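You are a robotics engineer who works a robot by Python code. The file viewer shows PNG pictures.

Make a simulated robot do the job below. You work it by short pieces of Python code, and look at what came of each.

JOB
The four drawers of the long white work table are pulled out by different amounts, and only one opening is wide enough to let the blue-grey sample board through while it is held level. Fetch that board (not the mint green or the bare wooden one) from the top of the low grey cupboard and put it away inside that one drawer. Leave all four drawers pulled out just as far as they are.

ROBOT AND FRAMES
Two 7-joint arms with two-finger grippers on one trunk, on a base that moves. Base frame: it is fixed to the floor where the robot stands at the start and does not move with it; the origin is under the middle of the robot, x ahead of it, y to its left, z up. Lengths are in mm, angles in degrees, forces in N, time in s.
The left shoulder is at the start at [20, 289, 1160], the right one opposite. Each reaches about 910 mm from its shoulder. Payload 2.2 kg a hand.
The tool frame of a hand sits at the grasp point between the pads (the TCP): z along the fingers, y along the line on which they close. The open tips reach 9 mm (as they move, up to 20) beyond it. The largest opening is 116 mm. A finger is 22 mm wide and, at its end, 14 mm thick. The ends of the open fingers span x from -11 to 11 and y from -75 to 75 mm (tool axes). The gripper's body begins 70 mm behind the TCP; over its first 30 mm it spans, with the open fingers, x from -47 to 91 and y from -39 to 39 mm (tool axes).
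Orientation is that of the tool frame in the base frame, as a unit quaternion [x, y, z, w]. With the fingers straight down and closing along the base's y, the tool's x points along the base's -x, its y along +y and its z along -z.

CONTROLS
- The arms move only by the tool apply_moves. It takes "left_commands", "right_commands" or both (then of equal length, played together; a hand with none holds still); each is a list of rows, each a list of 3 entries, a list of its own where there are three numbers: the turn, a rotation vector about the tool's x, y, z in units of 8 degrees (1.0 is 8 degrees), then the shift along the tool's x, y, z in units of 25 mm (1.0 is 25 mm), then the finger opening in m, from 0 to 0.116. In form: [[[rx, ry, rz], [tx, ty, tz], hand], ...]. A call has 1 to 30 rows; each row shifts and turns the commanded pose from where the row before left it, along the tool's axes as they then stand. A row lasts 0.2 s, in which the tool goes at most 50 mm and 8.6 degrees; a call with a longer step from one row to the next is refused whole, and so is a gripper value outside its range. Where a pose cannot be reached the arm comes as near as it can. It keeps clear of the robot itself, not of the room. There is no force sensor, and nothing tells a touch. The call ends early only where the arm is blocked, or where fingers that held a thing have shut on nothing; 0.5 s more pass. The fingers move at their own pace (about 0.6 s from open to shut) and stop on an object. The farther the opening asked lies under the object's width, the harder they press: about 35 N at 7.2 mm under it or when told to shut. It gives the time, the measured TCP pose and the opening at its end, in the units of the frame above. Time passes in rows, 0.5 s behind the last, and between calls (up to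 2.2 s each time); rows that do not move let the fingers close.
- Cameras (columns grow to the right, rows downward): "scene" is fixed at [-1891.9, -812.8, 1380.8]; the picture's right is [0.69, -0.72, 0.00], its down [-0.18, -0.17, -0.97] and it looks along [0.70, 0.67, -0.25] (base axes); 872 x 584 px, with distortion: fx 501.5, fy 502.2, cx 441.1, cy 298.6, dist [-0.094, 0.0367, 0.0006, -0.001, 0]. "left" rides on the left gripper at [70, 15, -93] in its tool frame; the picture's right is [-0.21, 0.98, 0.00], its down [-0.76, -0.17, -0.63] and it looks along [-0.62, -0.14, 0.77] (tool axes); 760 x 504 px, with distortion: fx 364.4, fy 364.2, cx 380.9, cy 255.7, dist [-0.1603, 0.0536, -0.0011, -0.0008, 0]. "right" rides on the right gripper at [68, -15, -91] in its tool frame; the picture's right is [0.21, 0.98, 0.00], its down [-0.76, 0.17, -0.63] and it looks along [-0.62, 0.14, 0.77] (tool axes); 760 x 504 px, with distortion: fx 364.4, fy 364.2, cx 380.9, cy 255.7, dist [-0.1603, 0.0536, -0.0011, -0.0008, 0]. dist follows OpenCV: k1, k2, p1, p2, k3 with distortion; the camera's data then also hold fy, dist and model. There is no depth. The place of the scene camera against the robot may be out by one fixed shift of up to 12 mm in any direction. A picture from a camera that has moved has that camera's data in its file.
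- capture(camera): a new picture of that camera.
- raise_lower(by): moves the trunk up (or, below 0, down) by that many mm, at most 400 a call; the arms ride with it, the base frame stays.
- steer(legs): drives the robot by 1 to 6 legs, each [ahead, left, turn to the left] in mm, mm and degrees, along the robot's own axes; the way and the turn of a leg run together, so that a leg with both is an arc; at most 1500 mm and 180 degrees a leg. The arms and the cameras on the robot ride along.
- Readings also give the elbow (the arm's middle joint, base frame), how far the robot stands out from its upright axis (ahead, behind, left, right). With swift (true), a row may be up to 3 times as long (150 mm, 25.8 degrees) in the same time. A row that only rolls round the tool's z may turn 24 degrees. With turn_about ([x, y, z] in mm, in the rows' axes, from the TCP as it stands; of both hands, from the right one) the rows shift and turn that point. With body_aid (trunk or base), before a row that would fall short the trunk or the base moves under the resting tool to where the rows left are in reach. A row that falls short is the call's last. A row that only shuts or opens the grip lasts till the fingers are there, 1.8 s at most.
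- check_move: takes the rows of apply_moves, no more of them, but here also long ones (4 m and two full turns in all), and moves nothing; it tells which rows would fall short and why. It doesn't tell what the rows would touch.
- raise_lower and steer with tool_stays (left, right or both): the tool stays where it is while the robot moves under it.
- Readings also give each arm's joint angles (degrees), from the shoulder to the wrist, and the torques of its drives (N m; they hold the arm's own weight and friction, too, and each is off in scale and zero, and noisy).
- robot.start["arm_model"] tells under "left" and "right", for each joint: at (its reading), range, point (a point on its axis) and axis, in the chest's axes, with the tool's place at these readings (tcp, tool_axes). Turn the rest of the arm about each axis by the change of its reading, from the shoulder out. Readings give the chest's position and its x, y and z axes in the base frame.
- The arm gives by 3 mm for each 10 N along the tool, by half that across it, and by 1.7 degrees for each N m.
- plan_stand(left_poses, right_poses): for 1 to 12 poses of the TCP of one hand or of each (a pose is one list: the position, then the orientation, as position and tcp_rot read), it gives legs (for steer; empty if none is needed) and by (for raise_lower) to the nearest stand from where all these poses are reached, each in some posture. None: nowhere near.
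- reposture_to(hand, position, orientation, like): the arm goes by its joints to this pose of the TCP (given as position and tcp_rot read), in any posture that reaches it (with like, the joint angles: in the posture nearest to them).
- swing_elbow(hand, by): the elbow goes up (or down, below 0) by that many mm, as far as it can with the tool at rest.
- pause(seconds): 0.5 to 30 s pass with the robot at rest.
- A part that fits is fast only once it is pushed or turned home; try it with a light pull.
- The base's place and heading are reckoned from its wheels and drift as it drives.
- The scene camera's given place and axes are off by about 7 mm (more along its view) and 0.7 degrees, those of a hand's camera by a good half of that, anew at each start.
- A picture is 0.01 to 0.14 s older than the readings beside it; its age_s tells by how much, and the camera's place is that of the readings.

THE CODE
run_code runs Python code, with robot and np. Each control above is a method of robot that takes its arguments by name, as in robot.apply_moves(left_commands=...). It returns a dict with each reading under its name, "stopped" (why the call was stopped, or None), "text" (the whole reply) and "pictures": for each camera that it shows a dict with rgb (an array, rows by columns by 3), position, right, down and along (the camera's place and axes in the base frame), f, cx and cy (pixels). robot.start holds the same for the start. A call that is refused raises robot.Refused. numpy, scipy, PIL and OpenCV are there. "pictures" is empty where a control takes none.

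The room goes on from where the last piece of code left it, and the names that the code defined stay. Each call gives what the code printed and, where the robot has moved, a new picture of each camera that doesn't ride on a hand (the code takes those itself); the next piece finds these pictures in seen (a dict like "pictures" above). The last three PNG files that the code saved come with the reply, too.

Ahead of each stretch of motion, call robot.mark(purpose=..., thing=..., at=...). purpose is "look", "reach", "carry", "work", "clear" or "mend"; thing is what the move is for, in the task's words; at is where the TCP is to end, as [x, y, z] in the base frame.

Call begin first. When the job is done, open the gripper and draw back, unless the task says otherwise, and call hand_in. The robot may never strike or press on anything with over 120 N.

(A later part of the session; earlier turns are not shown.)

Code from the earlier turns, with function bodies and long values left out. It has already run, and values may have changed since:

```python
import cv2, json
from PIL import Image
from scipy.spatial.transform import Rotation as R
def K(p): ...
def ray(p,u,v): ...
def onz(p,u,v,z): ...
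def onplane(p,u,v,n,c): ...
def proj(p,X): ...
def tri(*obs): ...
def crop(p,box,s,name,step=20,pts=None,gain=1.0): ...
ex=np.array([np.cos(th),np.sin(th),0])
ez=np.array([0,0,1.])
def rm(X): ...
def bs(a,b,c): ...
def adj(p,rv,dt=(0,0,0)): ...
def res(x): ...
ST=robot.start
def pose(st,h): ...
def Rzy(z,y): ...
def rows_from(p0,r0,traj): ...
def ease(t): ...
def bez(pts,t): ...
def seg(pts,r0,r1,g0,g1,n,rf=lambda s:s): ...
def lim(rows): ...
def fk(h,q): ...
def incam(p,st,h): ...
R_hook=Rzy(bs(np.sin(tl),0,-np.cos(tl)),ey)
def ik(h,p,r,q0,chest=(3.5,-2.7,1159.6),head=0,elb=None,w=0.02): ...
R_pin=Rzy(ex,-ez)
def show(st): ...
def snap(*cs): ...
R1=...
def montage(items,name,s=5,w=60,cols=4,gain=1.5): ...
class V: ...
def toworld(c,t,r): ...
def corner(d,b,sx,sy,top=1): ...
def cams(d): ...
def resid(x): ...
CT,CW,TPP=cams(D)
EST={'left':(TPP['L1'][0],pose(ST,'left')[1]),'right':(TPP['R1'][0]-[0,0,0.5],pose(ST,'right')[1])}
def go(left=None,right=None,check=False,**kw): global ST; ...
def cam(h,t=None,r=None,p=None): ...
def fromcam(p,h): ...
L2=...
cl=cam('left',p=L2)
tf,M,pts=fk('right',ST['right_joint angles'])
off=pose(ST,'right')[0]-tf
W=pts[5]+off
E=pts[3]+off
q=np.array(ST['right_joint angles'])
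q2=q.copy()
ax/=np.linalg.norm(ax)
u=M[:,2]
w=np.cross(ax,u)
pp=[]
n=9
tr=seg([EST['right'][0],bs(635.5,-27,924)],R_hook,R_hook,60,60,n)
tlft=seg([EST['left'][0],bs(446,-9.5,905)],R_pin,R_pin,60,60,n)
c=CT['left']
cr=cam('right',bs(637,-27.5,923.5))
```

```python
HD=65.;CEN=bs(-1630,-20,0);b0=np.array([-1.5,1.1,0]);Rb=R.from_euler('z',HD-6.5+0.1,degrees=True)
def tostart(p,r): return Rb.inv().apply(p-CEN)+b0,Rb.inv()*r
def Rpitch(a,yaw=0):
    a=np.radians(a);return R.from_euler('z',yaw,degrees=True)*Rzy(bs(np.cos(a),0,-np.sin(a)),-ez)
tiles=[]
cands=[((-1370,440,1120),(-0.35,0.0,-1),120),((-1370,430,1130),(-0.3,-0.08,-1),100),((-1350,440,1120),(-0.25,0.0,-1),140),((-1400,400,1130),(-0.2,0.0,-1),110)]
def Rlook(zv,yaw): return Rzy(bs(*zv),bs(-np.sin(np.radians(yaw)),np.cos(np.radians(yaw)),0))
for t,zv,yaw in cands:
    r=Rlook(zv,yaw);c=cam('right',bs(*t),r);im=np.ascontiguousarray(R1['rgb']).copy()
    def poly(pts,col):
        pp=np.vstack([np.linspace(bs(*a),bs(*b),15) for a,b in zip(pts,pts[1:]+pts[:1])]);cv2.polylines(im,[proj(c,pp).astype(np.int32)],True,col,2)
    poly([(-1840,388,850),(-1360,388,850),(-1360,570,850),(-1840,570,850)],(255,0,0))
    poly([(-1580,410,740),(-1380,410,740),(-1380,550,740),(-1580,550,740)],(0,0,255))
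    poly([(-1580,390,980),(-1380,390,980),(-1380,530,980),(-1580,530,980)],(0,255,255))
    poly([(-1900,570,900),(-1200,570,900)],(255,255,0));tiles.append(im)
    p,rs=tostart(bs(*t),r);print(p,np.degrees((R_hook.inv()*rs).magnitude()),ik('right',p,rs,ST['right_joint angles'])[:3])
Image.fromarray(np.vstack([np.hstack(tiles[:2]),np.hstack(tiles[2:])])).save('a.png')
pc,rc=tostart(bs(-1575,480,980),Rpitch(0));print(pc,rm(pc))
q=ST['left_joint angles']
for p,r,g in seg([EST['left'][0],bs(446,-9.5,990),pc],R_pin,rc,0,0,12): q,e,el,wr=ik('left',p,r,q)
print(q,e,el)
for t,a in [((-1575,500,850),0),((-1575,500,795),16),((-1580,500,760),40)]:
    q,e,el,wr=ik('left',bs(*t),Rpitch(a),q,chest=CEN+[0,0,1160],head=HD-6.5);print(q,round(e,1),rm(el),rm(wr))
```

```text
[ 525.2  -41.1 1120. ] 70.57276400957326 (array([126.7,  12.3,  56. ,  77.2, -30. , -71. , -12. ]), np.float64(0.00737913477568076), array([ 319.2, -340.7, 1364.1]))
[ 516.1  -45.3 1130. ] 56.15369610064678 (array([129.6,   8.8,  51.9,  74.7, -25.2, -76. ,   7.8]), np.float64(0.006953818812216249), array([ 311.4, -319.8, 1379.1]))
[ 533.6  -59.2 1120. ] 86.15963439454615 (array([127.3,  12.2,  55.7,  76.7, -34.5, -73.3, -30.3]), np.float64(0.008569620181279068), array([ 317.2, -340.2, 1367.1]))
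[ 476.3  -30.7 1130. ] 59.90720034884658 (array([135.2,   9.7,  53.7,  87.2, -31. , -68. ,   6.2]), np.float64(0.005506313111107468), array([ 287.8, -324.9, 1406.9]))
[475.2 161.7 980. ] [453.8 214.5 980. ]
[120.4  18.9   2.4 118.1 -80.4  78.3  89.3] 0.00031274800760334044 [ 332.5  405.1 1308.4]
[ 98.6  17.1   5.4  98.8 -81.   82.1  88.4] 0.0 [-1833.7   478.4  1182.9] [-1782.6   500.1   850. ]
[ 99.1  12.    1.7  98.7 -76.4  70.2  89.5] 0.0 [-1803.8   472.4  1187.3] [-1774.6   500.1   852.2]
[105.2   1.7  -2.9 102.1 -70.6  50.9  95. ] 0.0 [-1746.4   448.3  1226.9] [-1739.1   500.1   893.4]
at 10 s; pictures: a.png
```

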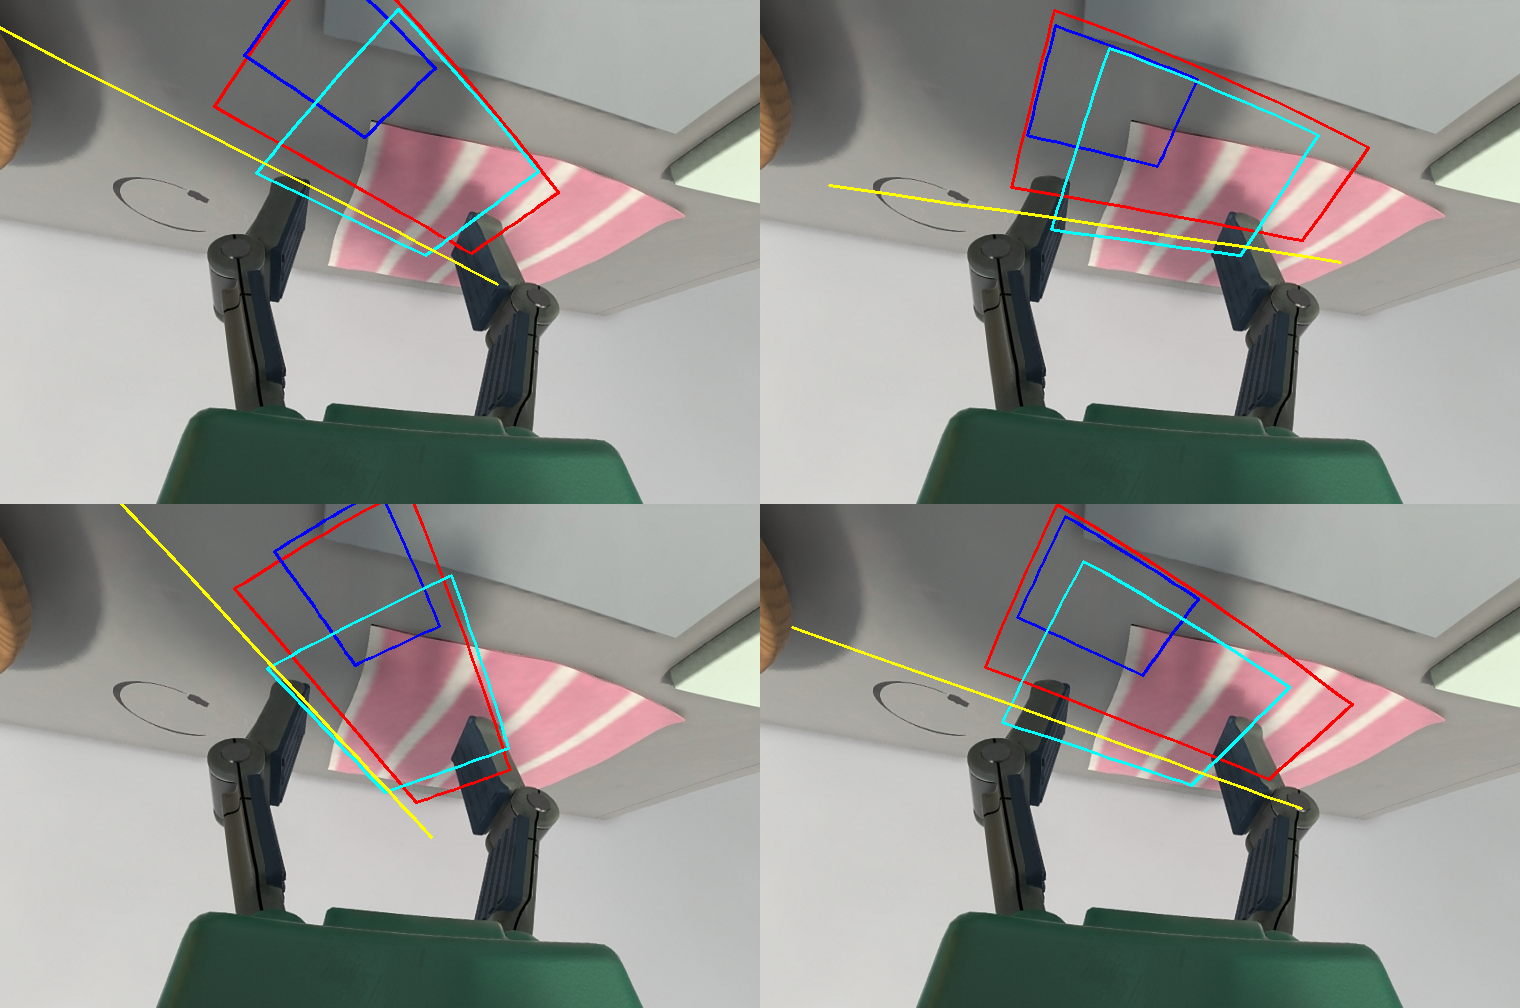

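```python
pR,rR=tostart(bs(-1320,485,1130),Rlook((-0.4,-0.17,-1),98));print(pR)
n=12
tr=seg([EST['right'][0],bs(650,-27,1020),pR],R_hook,rR,60,60,n,rf=lambda s:s**1.3)
tlft=seg([EST['left'][0],EST['left'][0]+[0,0,0.7]],R_pin,R_pin,0,0,n)
robot.mark(purpose='reach',thing='blue-grey sample board',at=EST['left'][0].round().tolist())
if go(tlft,tr):
    L4,R4=snap('left','right');ST4=ST;print(rm(fromcam(L4,'left')),rm(fromcam(R4,'right')))
```

```text
[ 587.1  -67.5 1130. ]
left max step [0.  0.1]
right max step [ 8.  26.8]
every row is in reach
t 13.0 stopped None base [-1.5, 1.1, -0.1] chest [5.2, -0.6, 1159.8] out [710.0, 275.0, 356.0, 375.0]
left room [445.3  -9.2 906.1] z [1.0, 0.0, -0.007] y [-0.007, -0.001, -1.0] grip 11.1 q [87.2, -12.4, 48.0, 108.5, 2.0, 114.6, 42.3] elbow [ 343.8  229.7 1123. ] tq [25.9, 0.16, 8.8, 0.79, -0.65, 1.04, -0.12]
right room [ 591.    -2.2 1129. ] z [-0.321, 0.226, -0.92] y [-0.554, 0.742, 0.376] grip 58.6 q [118.6, 4.0, 53.9, 48.3, -24.8, -92.9, 2.1] elbow [ 383.3 -246.9 1322.2] tq [24.39, 2.6, 7.05, -5.61, 0.67, 0.08, -0.01]
[445.1  -6.5 904.1] [ 591.3   -1.  1127.3]
at 13 s; pictures: scene, left.png, right.png
```

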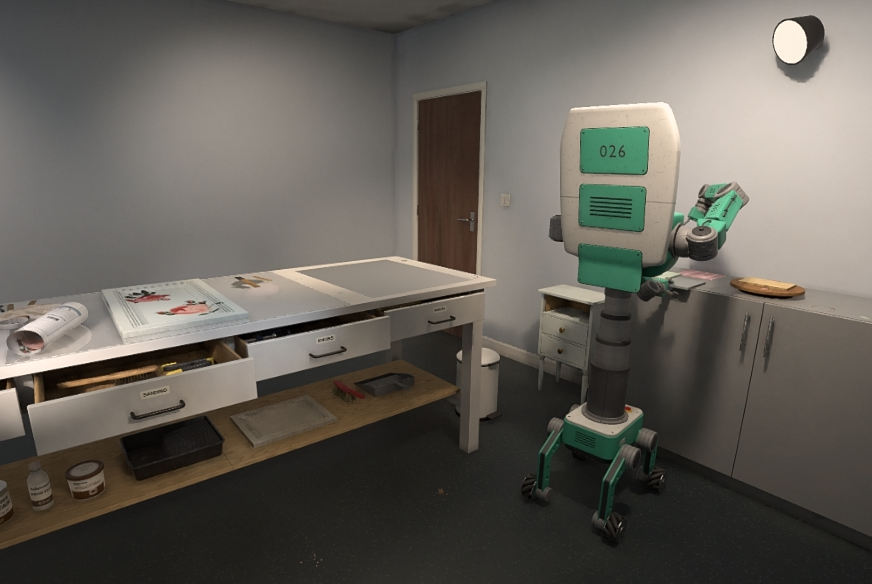

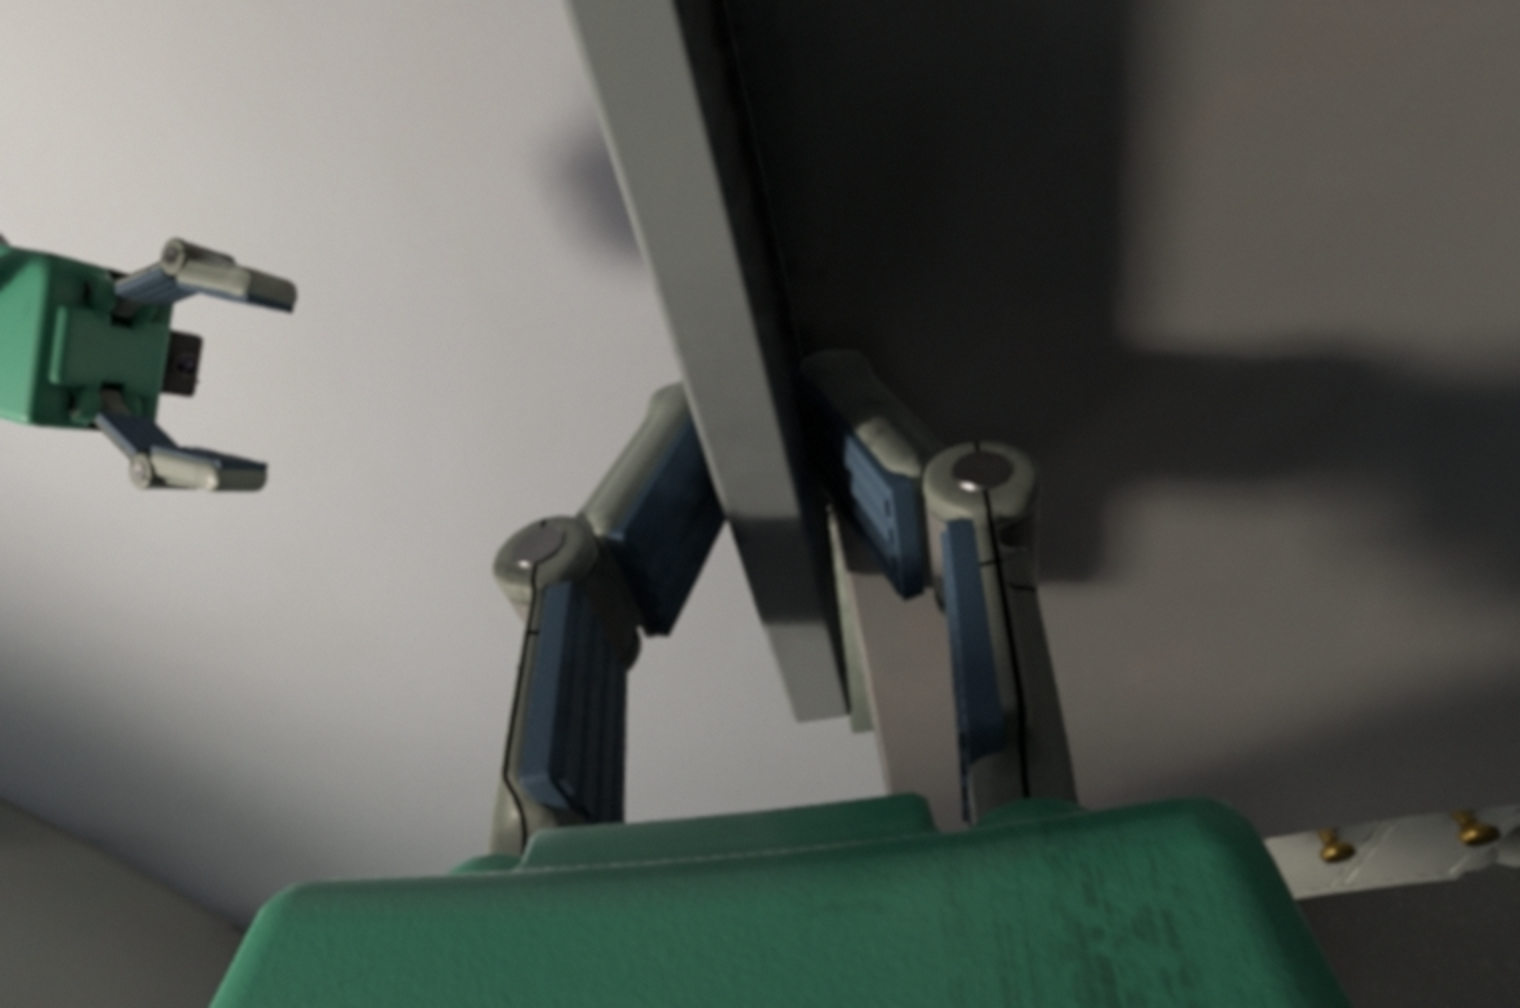

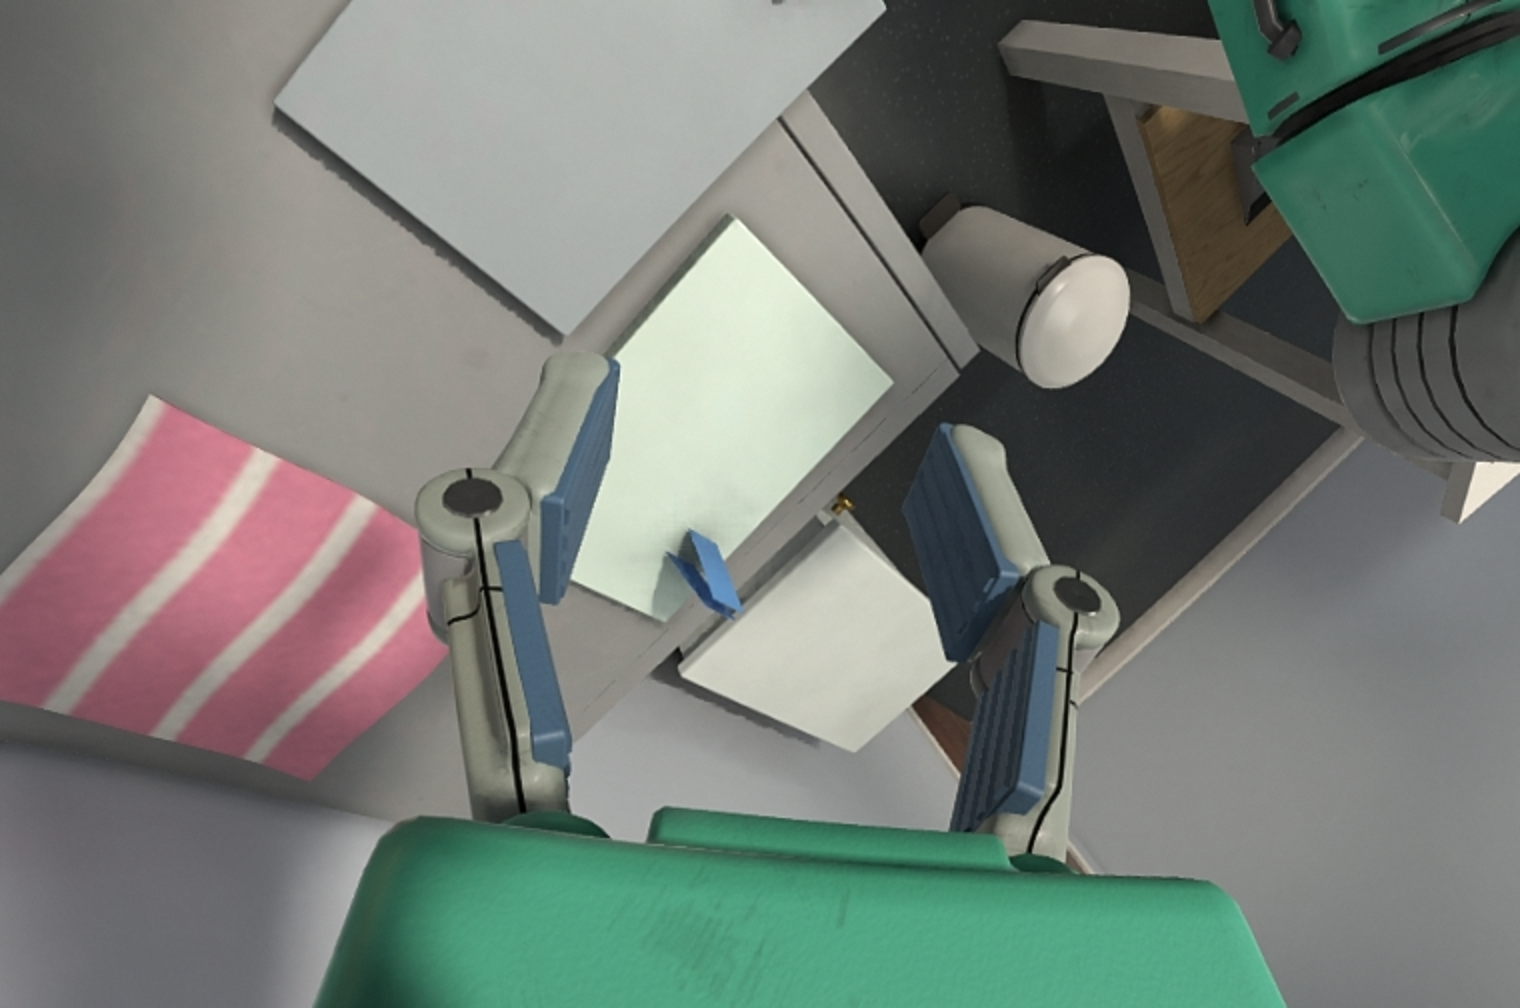

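```python
tlft=seg([EST['left'][0],bs(446,-8,945),bs(446,5,965)],R_pin,R_pin,0,0,7)
robot.mark(purpose='carry',thing='blue-grey sample board',at=bs(-1575,500,790).round().tolist())
if go(tlft):
    L5,R5=snap('left','right');ST5=ST;print(rm(fromcam(L5,'left')),rm(fromcam(R5,'right')))
```

```text
left max step [ 0.  13.3]
every row is in reach
t 14.6 stopped None base [-1.5, 1.1, -0.1] chest [5.2, -0.7, 1159.8] out [710.0, 275.0, 353.0, 375.0]
left room [447.    5.9 965.1] z [1.0, 0.0, -0.007] y [-0.007, 0.003, -1.0] grip 11.1 q [94.3, -8.3, 53.3, 116.7, 5.1, 115.4, 39.4] elbow [ 352.1  253.2 1169.5] tq [26.13, 1.6, 9.09, 0.37, -0.89, 1.06, -0.03]
right room [ 591.2   -2.5 1129. ] z [-0.321, 0.226, -0.92] y [-0.554, 0.742, 0.376] grip 58.9 q [118.6, 4.1, 53.9, 48.4, -24.8, -92.8, 2.1] elbow [ 383.3 -246.9 1322.2] tq [24.86, 2.72, 7.33, -5.45, 0.71, -0.03, -0.11]
[444.1   7.3 964. ] [ 591.3   -1.2 1127.4]
at 15 s; pictures: scene, left.png, right.png
```

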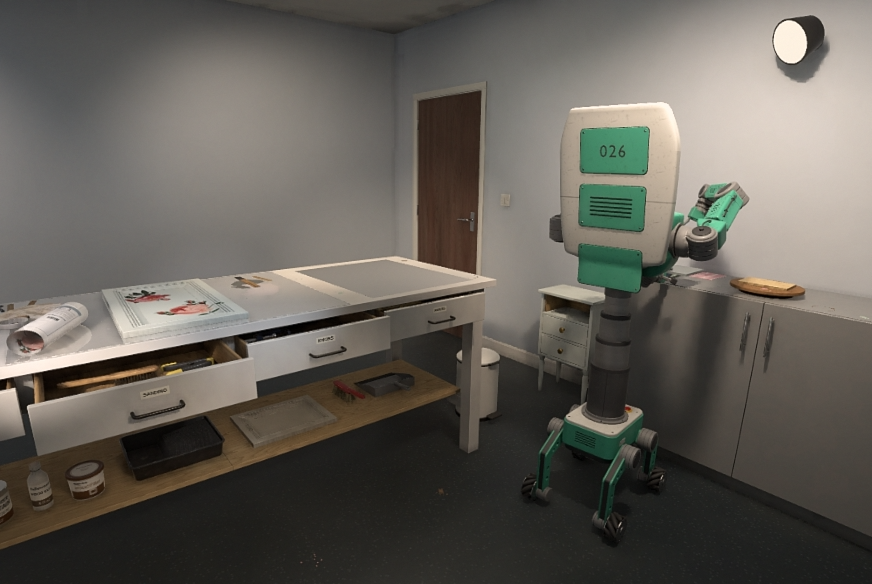

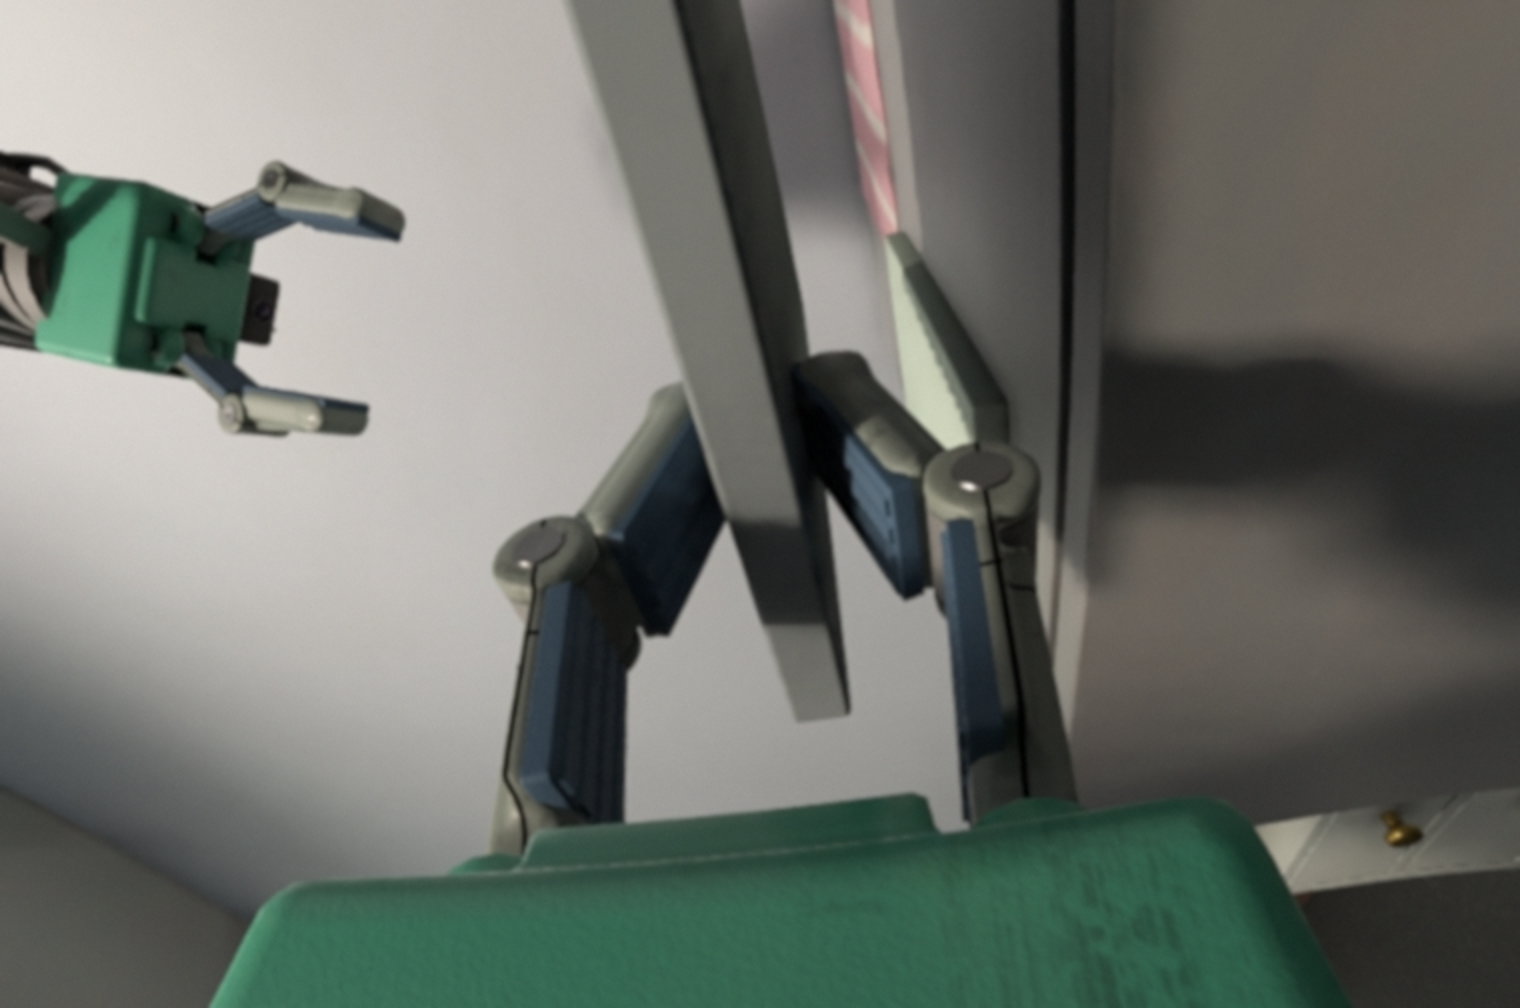

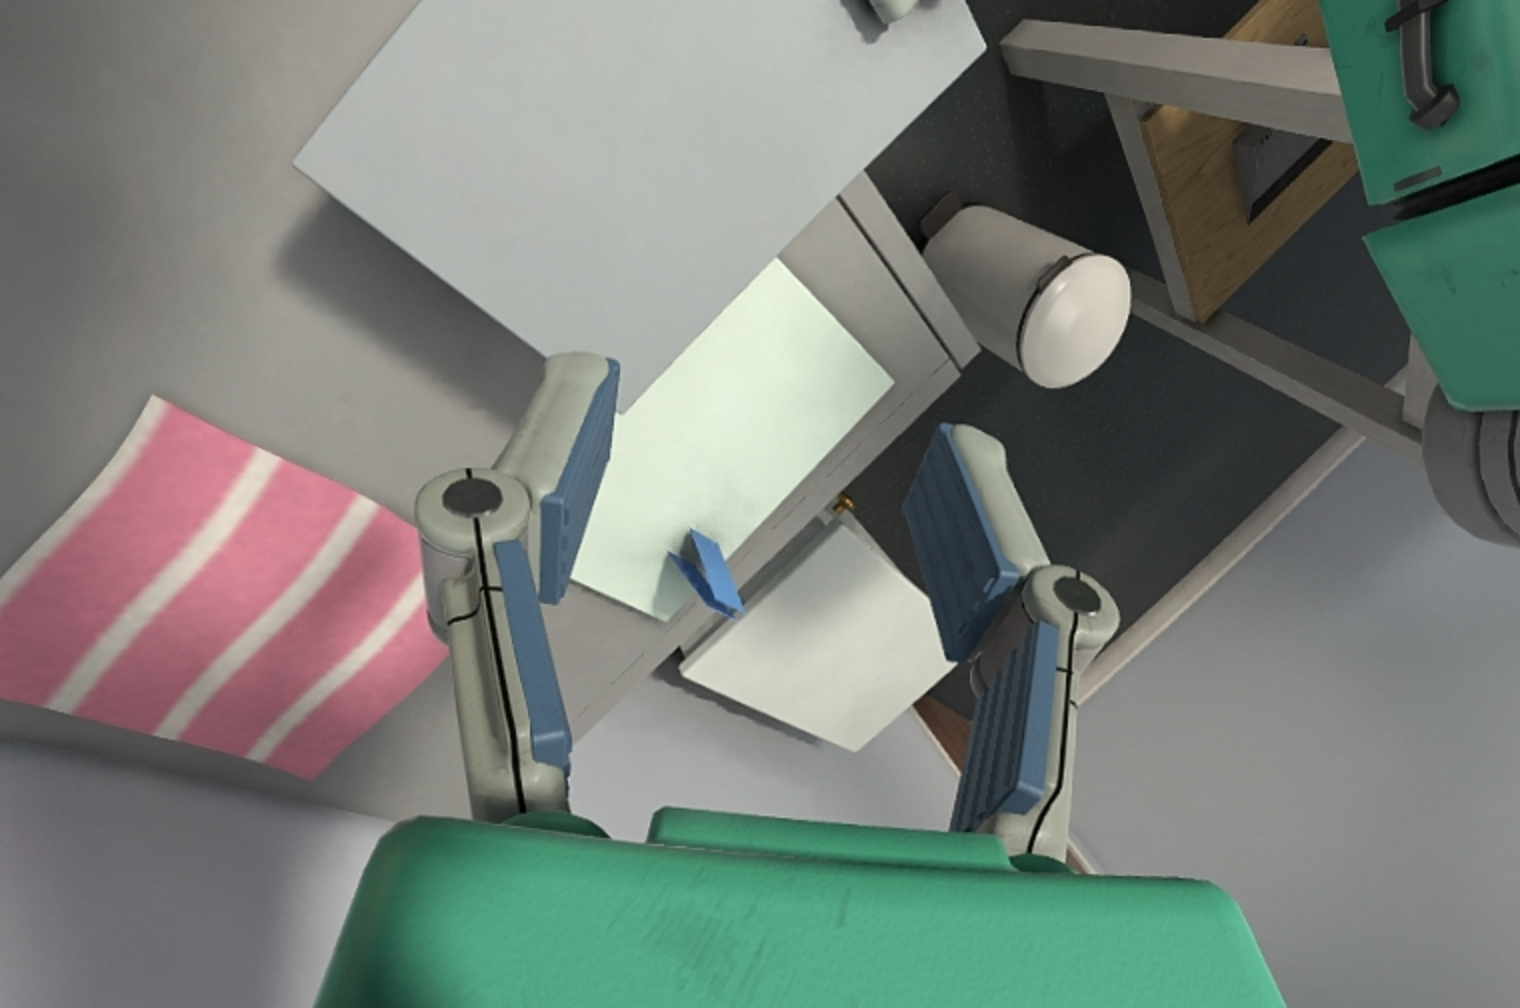

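```python
pc,rc=tostart(bs(-1600,375,980),Rpitch(0));print(pc)
tlft=seg([EST['left'][0],pc],R_pin,rc,0,0,14)
def leg(p0,h0,p1,h1):
    d=R.from_euler('z',-h0,degrees=True).apply(p1-p0);a=np.radians(h1-h0)
    if abs(a)>1e-6: d=R.from_euler('z',-a/2).apply(d)*(a/2)/np.sin(a/2)
    return [float(d[0]),float(d[1]),float(h1-h0)]
mid=bs(-520,-30,0)
legs=[leg(b0,-0.1,mid,HD-6.5),leg(mid,HD-6.5,CEN,HD-6.5)];print(legs)
if go(tlft) and ST['stopped'] is None and 8<ST['left_grip_width']<15:
    ST=robot.steer(legs=legs);show(ST)
    for h in EST: EST[h]=pose(ST,h)
    L6,R6=snap('left','right');ST6=ST;print(rm(fromcam(L6,'left')),rm(fromcam(R6,'right')))
```

```text
[369.4 140.2 980. ]
[[-458.7518903289746, 289.85618670826864, 58.6], [-460.04319266181, 1010.2278262280884, 0.0]]
left max step [ 6.2 21.3]
every row is in reach
t 18.5 stopped None base [-1.5, 1.1, -0.1] chest [5.7, 1.8, 1159.4] out [710.0, 275.0, 442.0, 372.0]
left room [350.2 182.7 979.5] z [0.523, -0.852, -0.007] y [-0.004, 0.006, -1.0] grip 11.1 q [120.3, 14.2, -1.3, 137.4, -76.5, 87.9, 70.9] elbow [ 296.   415.7 1310.9] tq [24.57, -0.8, 4.02, 1.45, -0.32, 1.61, -0.07]
right room [ 591.3    1.1 1129.7] z [-0.318, 0.223, -0.921] y [-0.556, 0.744, 0.372] grip 58.9 q [118.7, 4.0, 53.9, 48.4, -24.8, -92.8, 2.2] elbow [ 383.3 -246.9 1322.2] tq [24.05, 2.22, 7.39, -5.78, 0.73, -0.11, -0.11]
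t 26.8 stopped None base [-1590.8, 153.0, 59.0] chest [-1591.5, 162.7, 1159.4] out [711.0, 304.0, 445.0, 372.0]
left room [-1574.3   368.7   980.9] z [1.0, 0.007, -0.004] y [-0.004, -0.0, -1.0] grip 11.1 q [120.4, 14.0, -1.0, 137.5, -76.2, 87.8, 70.9] elbow [-1800.9   438.7  1313.7] tq [24.39, -1.16, 3.53, 1.58, -0.38, 1.59, -0.04]
right room [-1294.2   481.   1129.1] z [-0.363, -0.16, -0.918] y [-0.92, -0.091, 0.38] grip 58.4 q [118.5, 4.5, 53.9, 48.5, -24.6, -92.8, 1.9] elbow [-1188.1   170.5  1321.4] tq [24.53, 2.92, 6.96, -5.78, 0.7, -0.1, -0.1]
[-1574.3   369.6   978.9] [-1294.3   480.   1128.6]
at 27 s; pictures: scene, left.png, right.png
```

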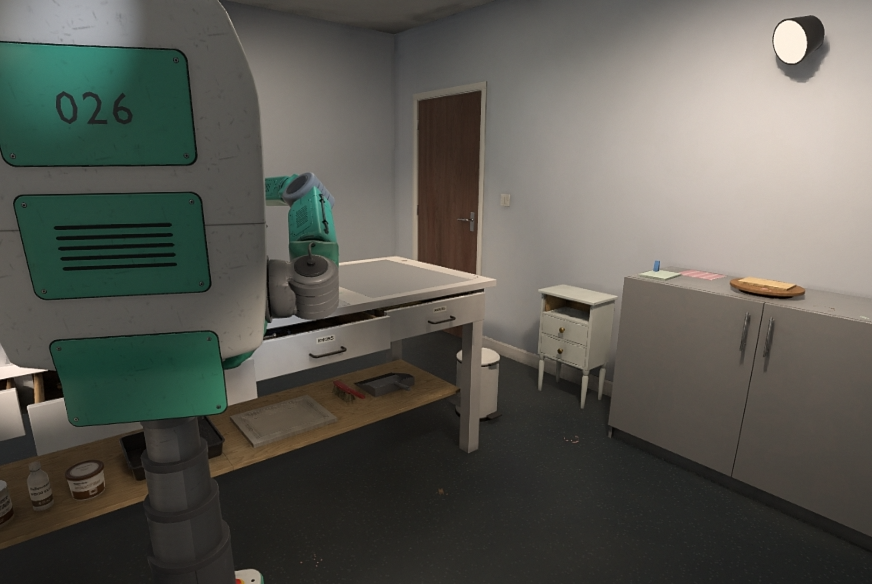

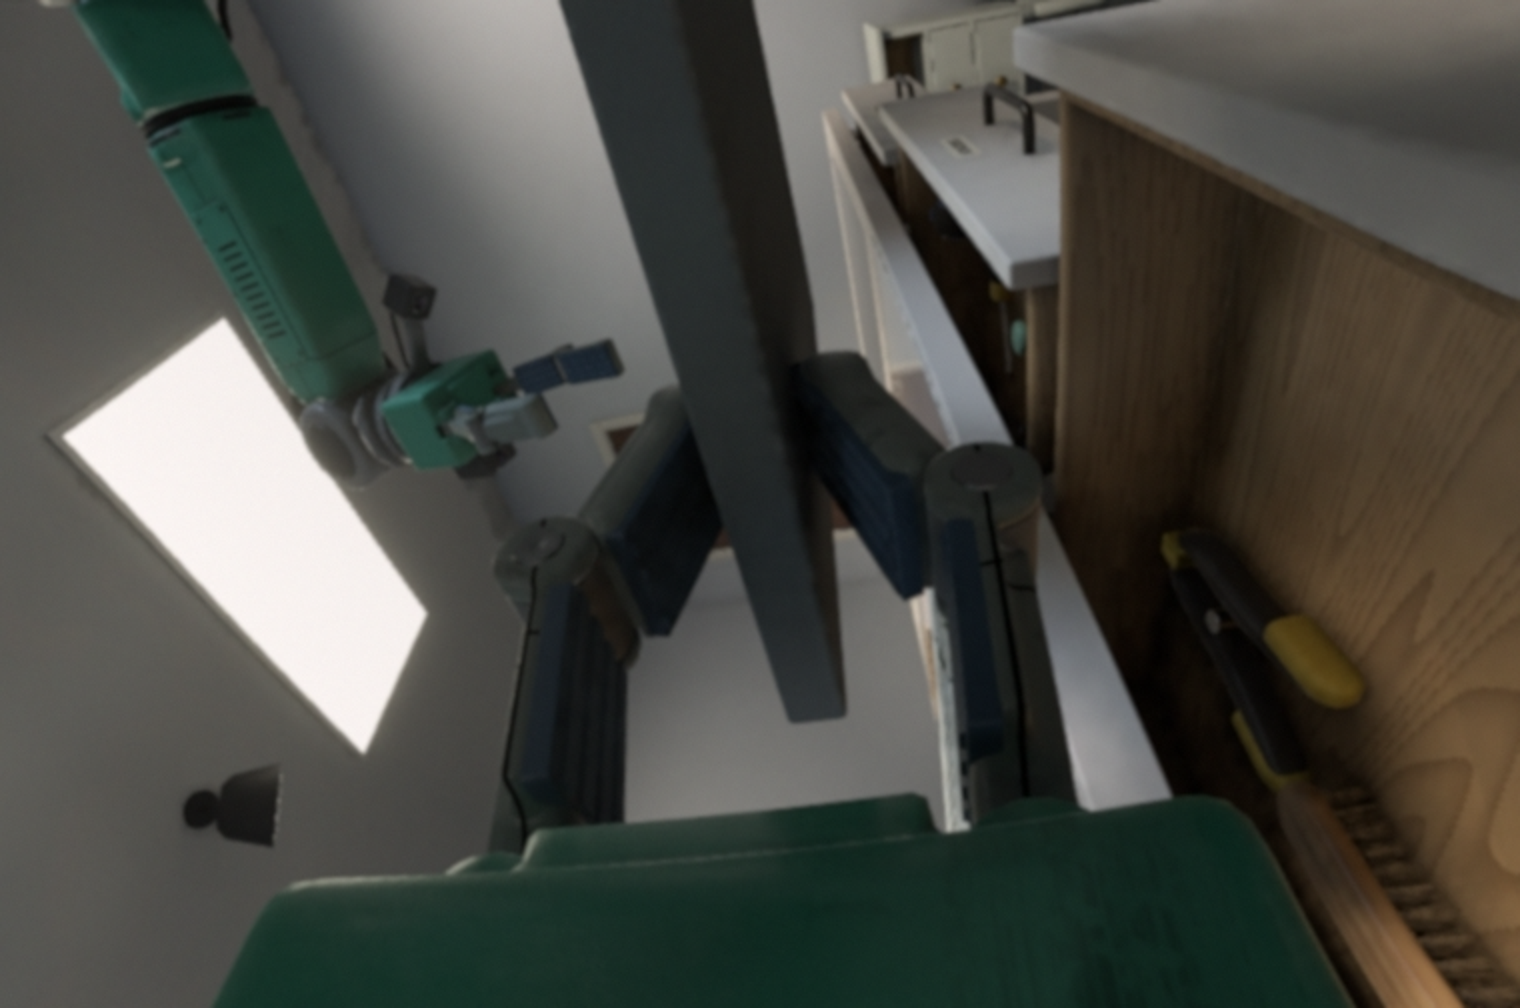

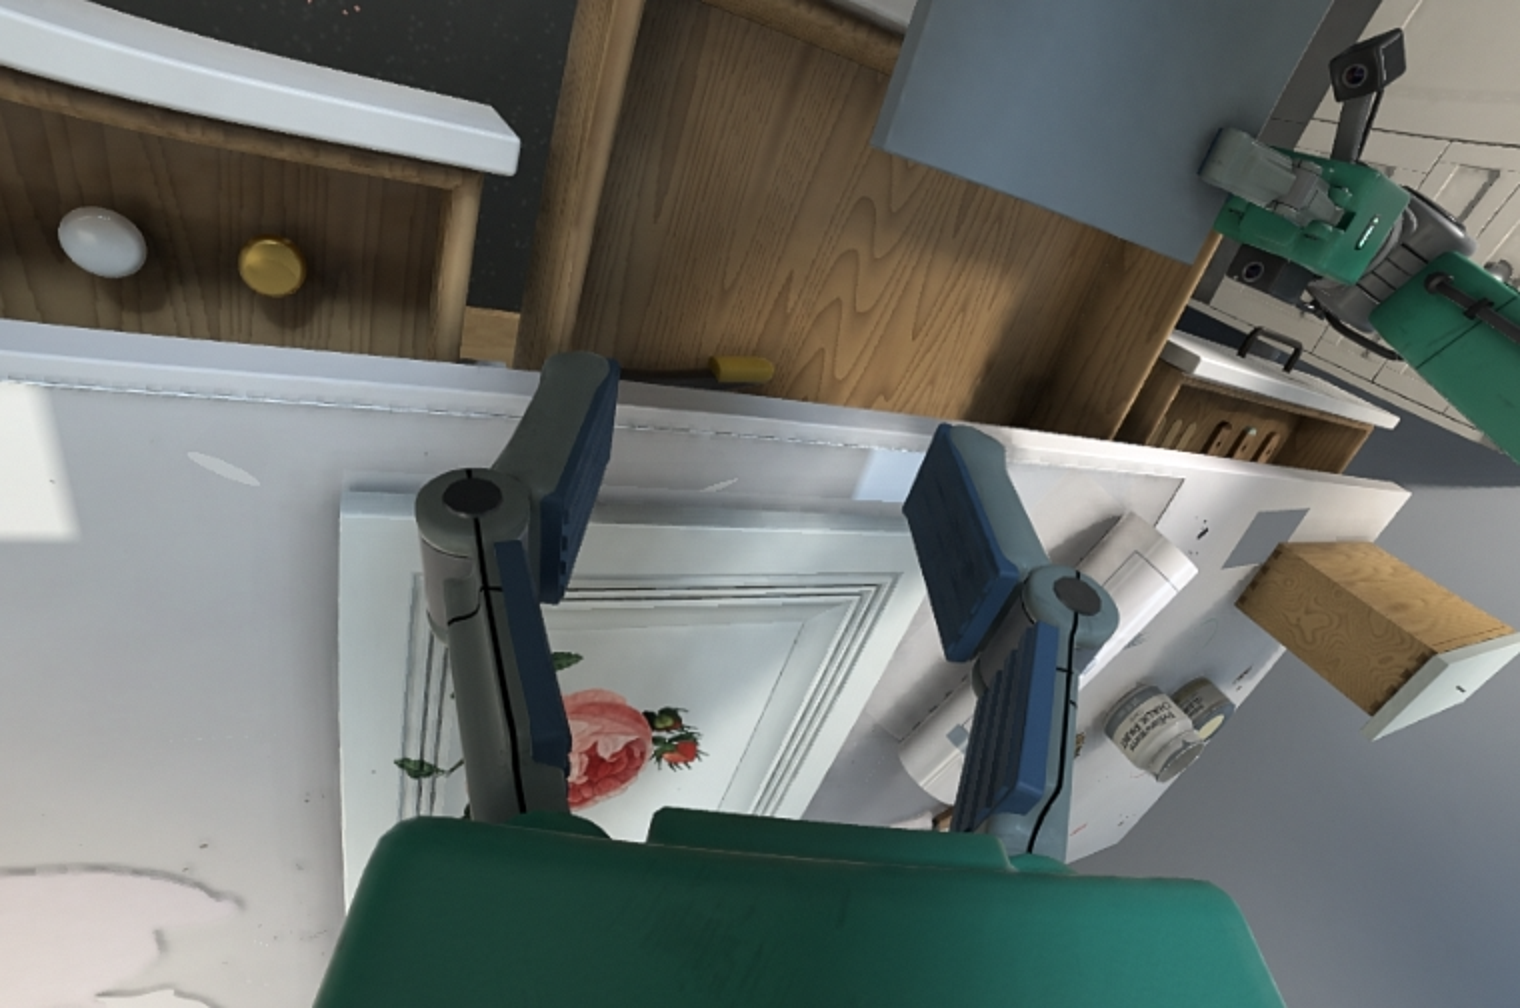

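```python
crop(L6,(400,0,760,300),5,'a.png',gain=1.7)
crop(R6,(180,0,500,240),5,'b.png',gain=1.5)
crop(R6,(480,0,760,280),6,'c.png',gain=1.5)
```

```text
at 27 s; pictures: a.png, b.png, c.png
```

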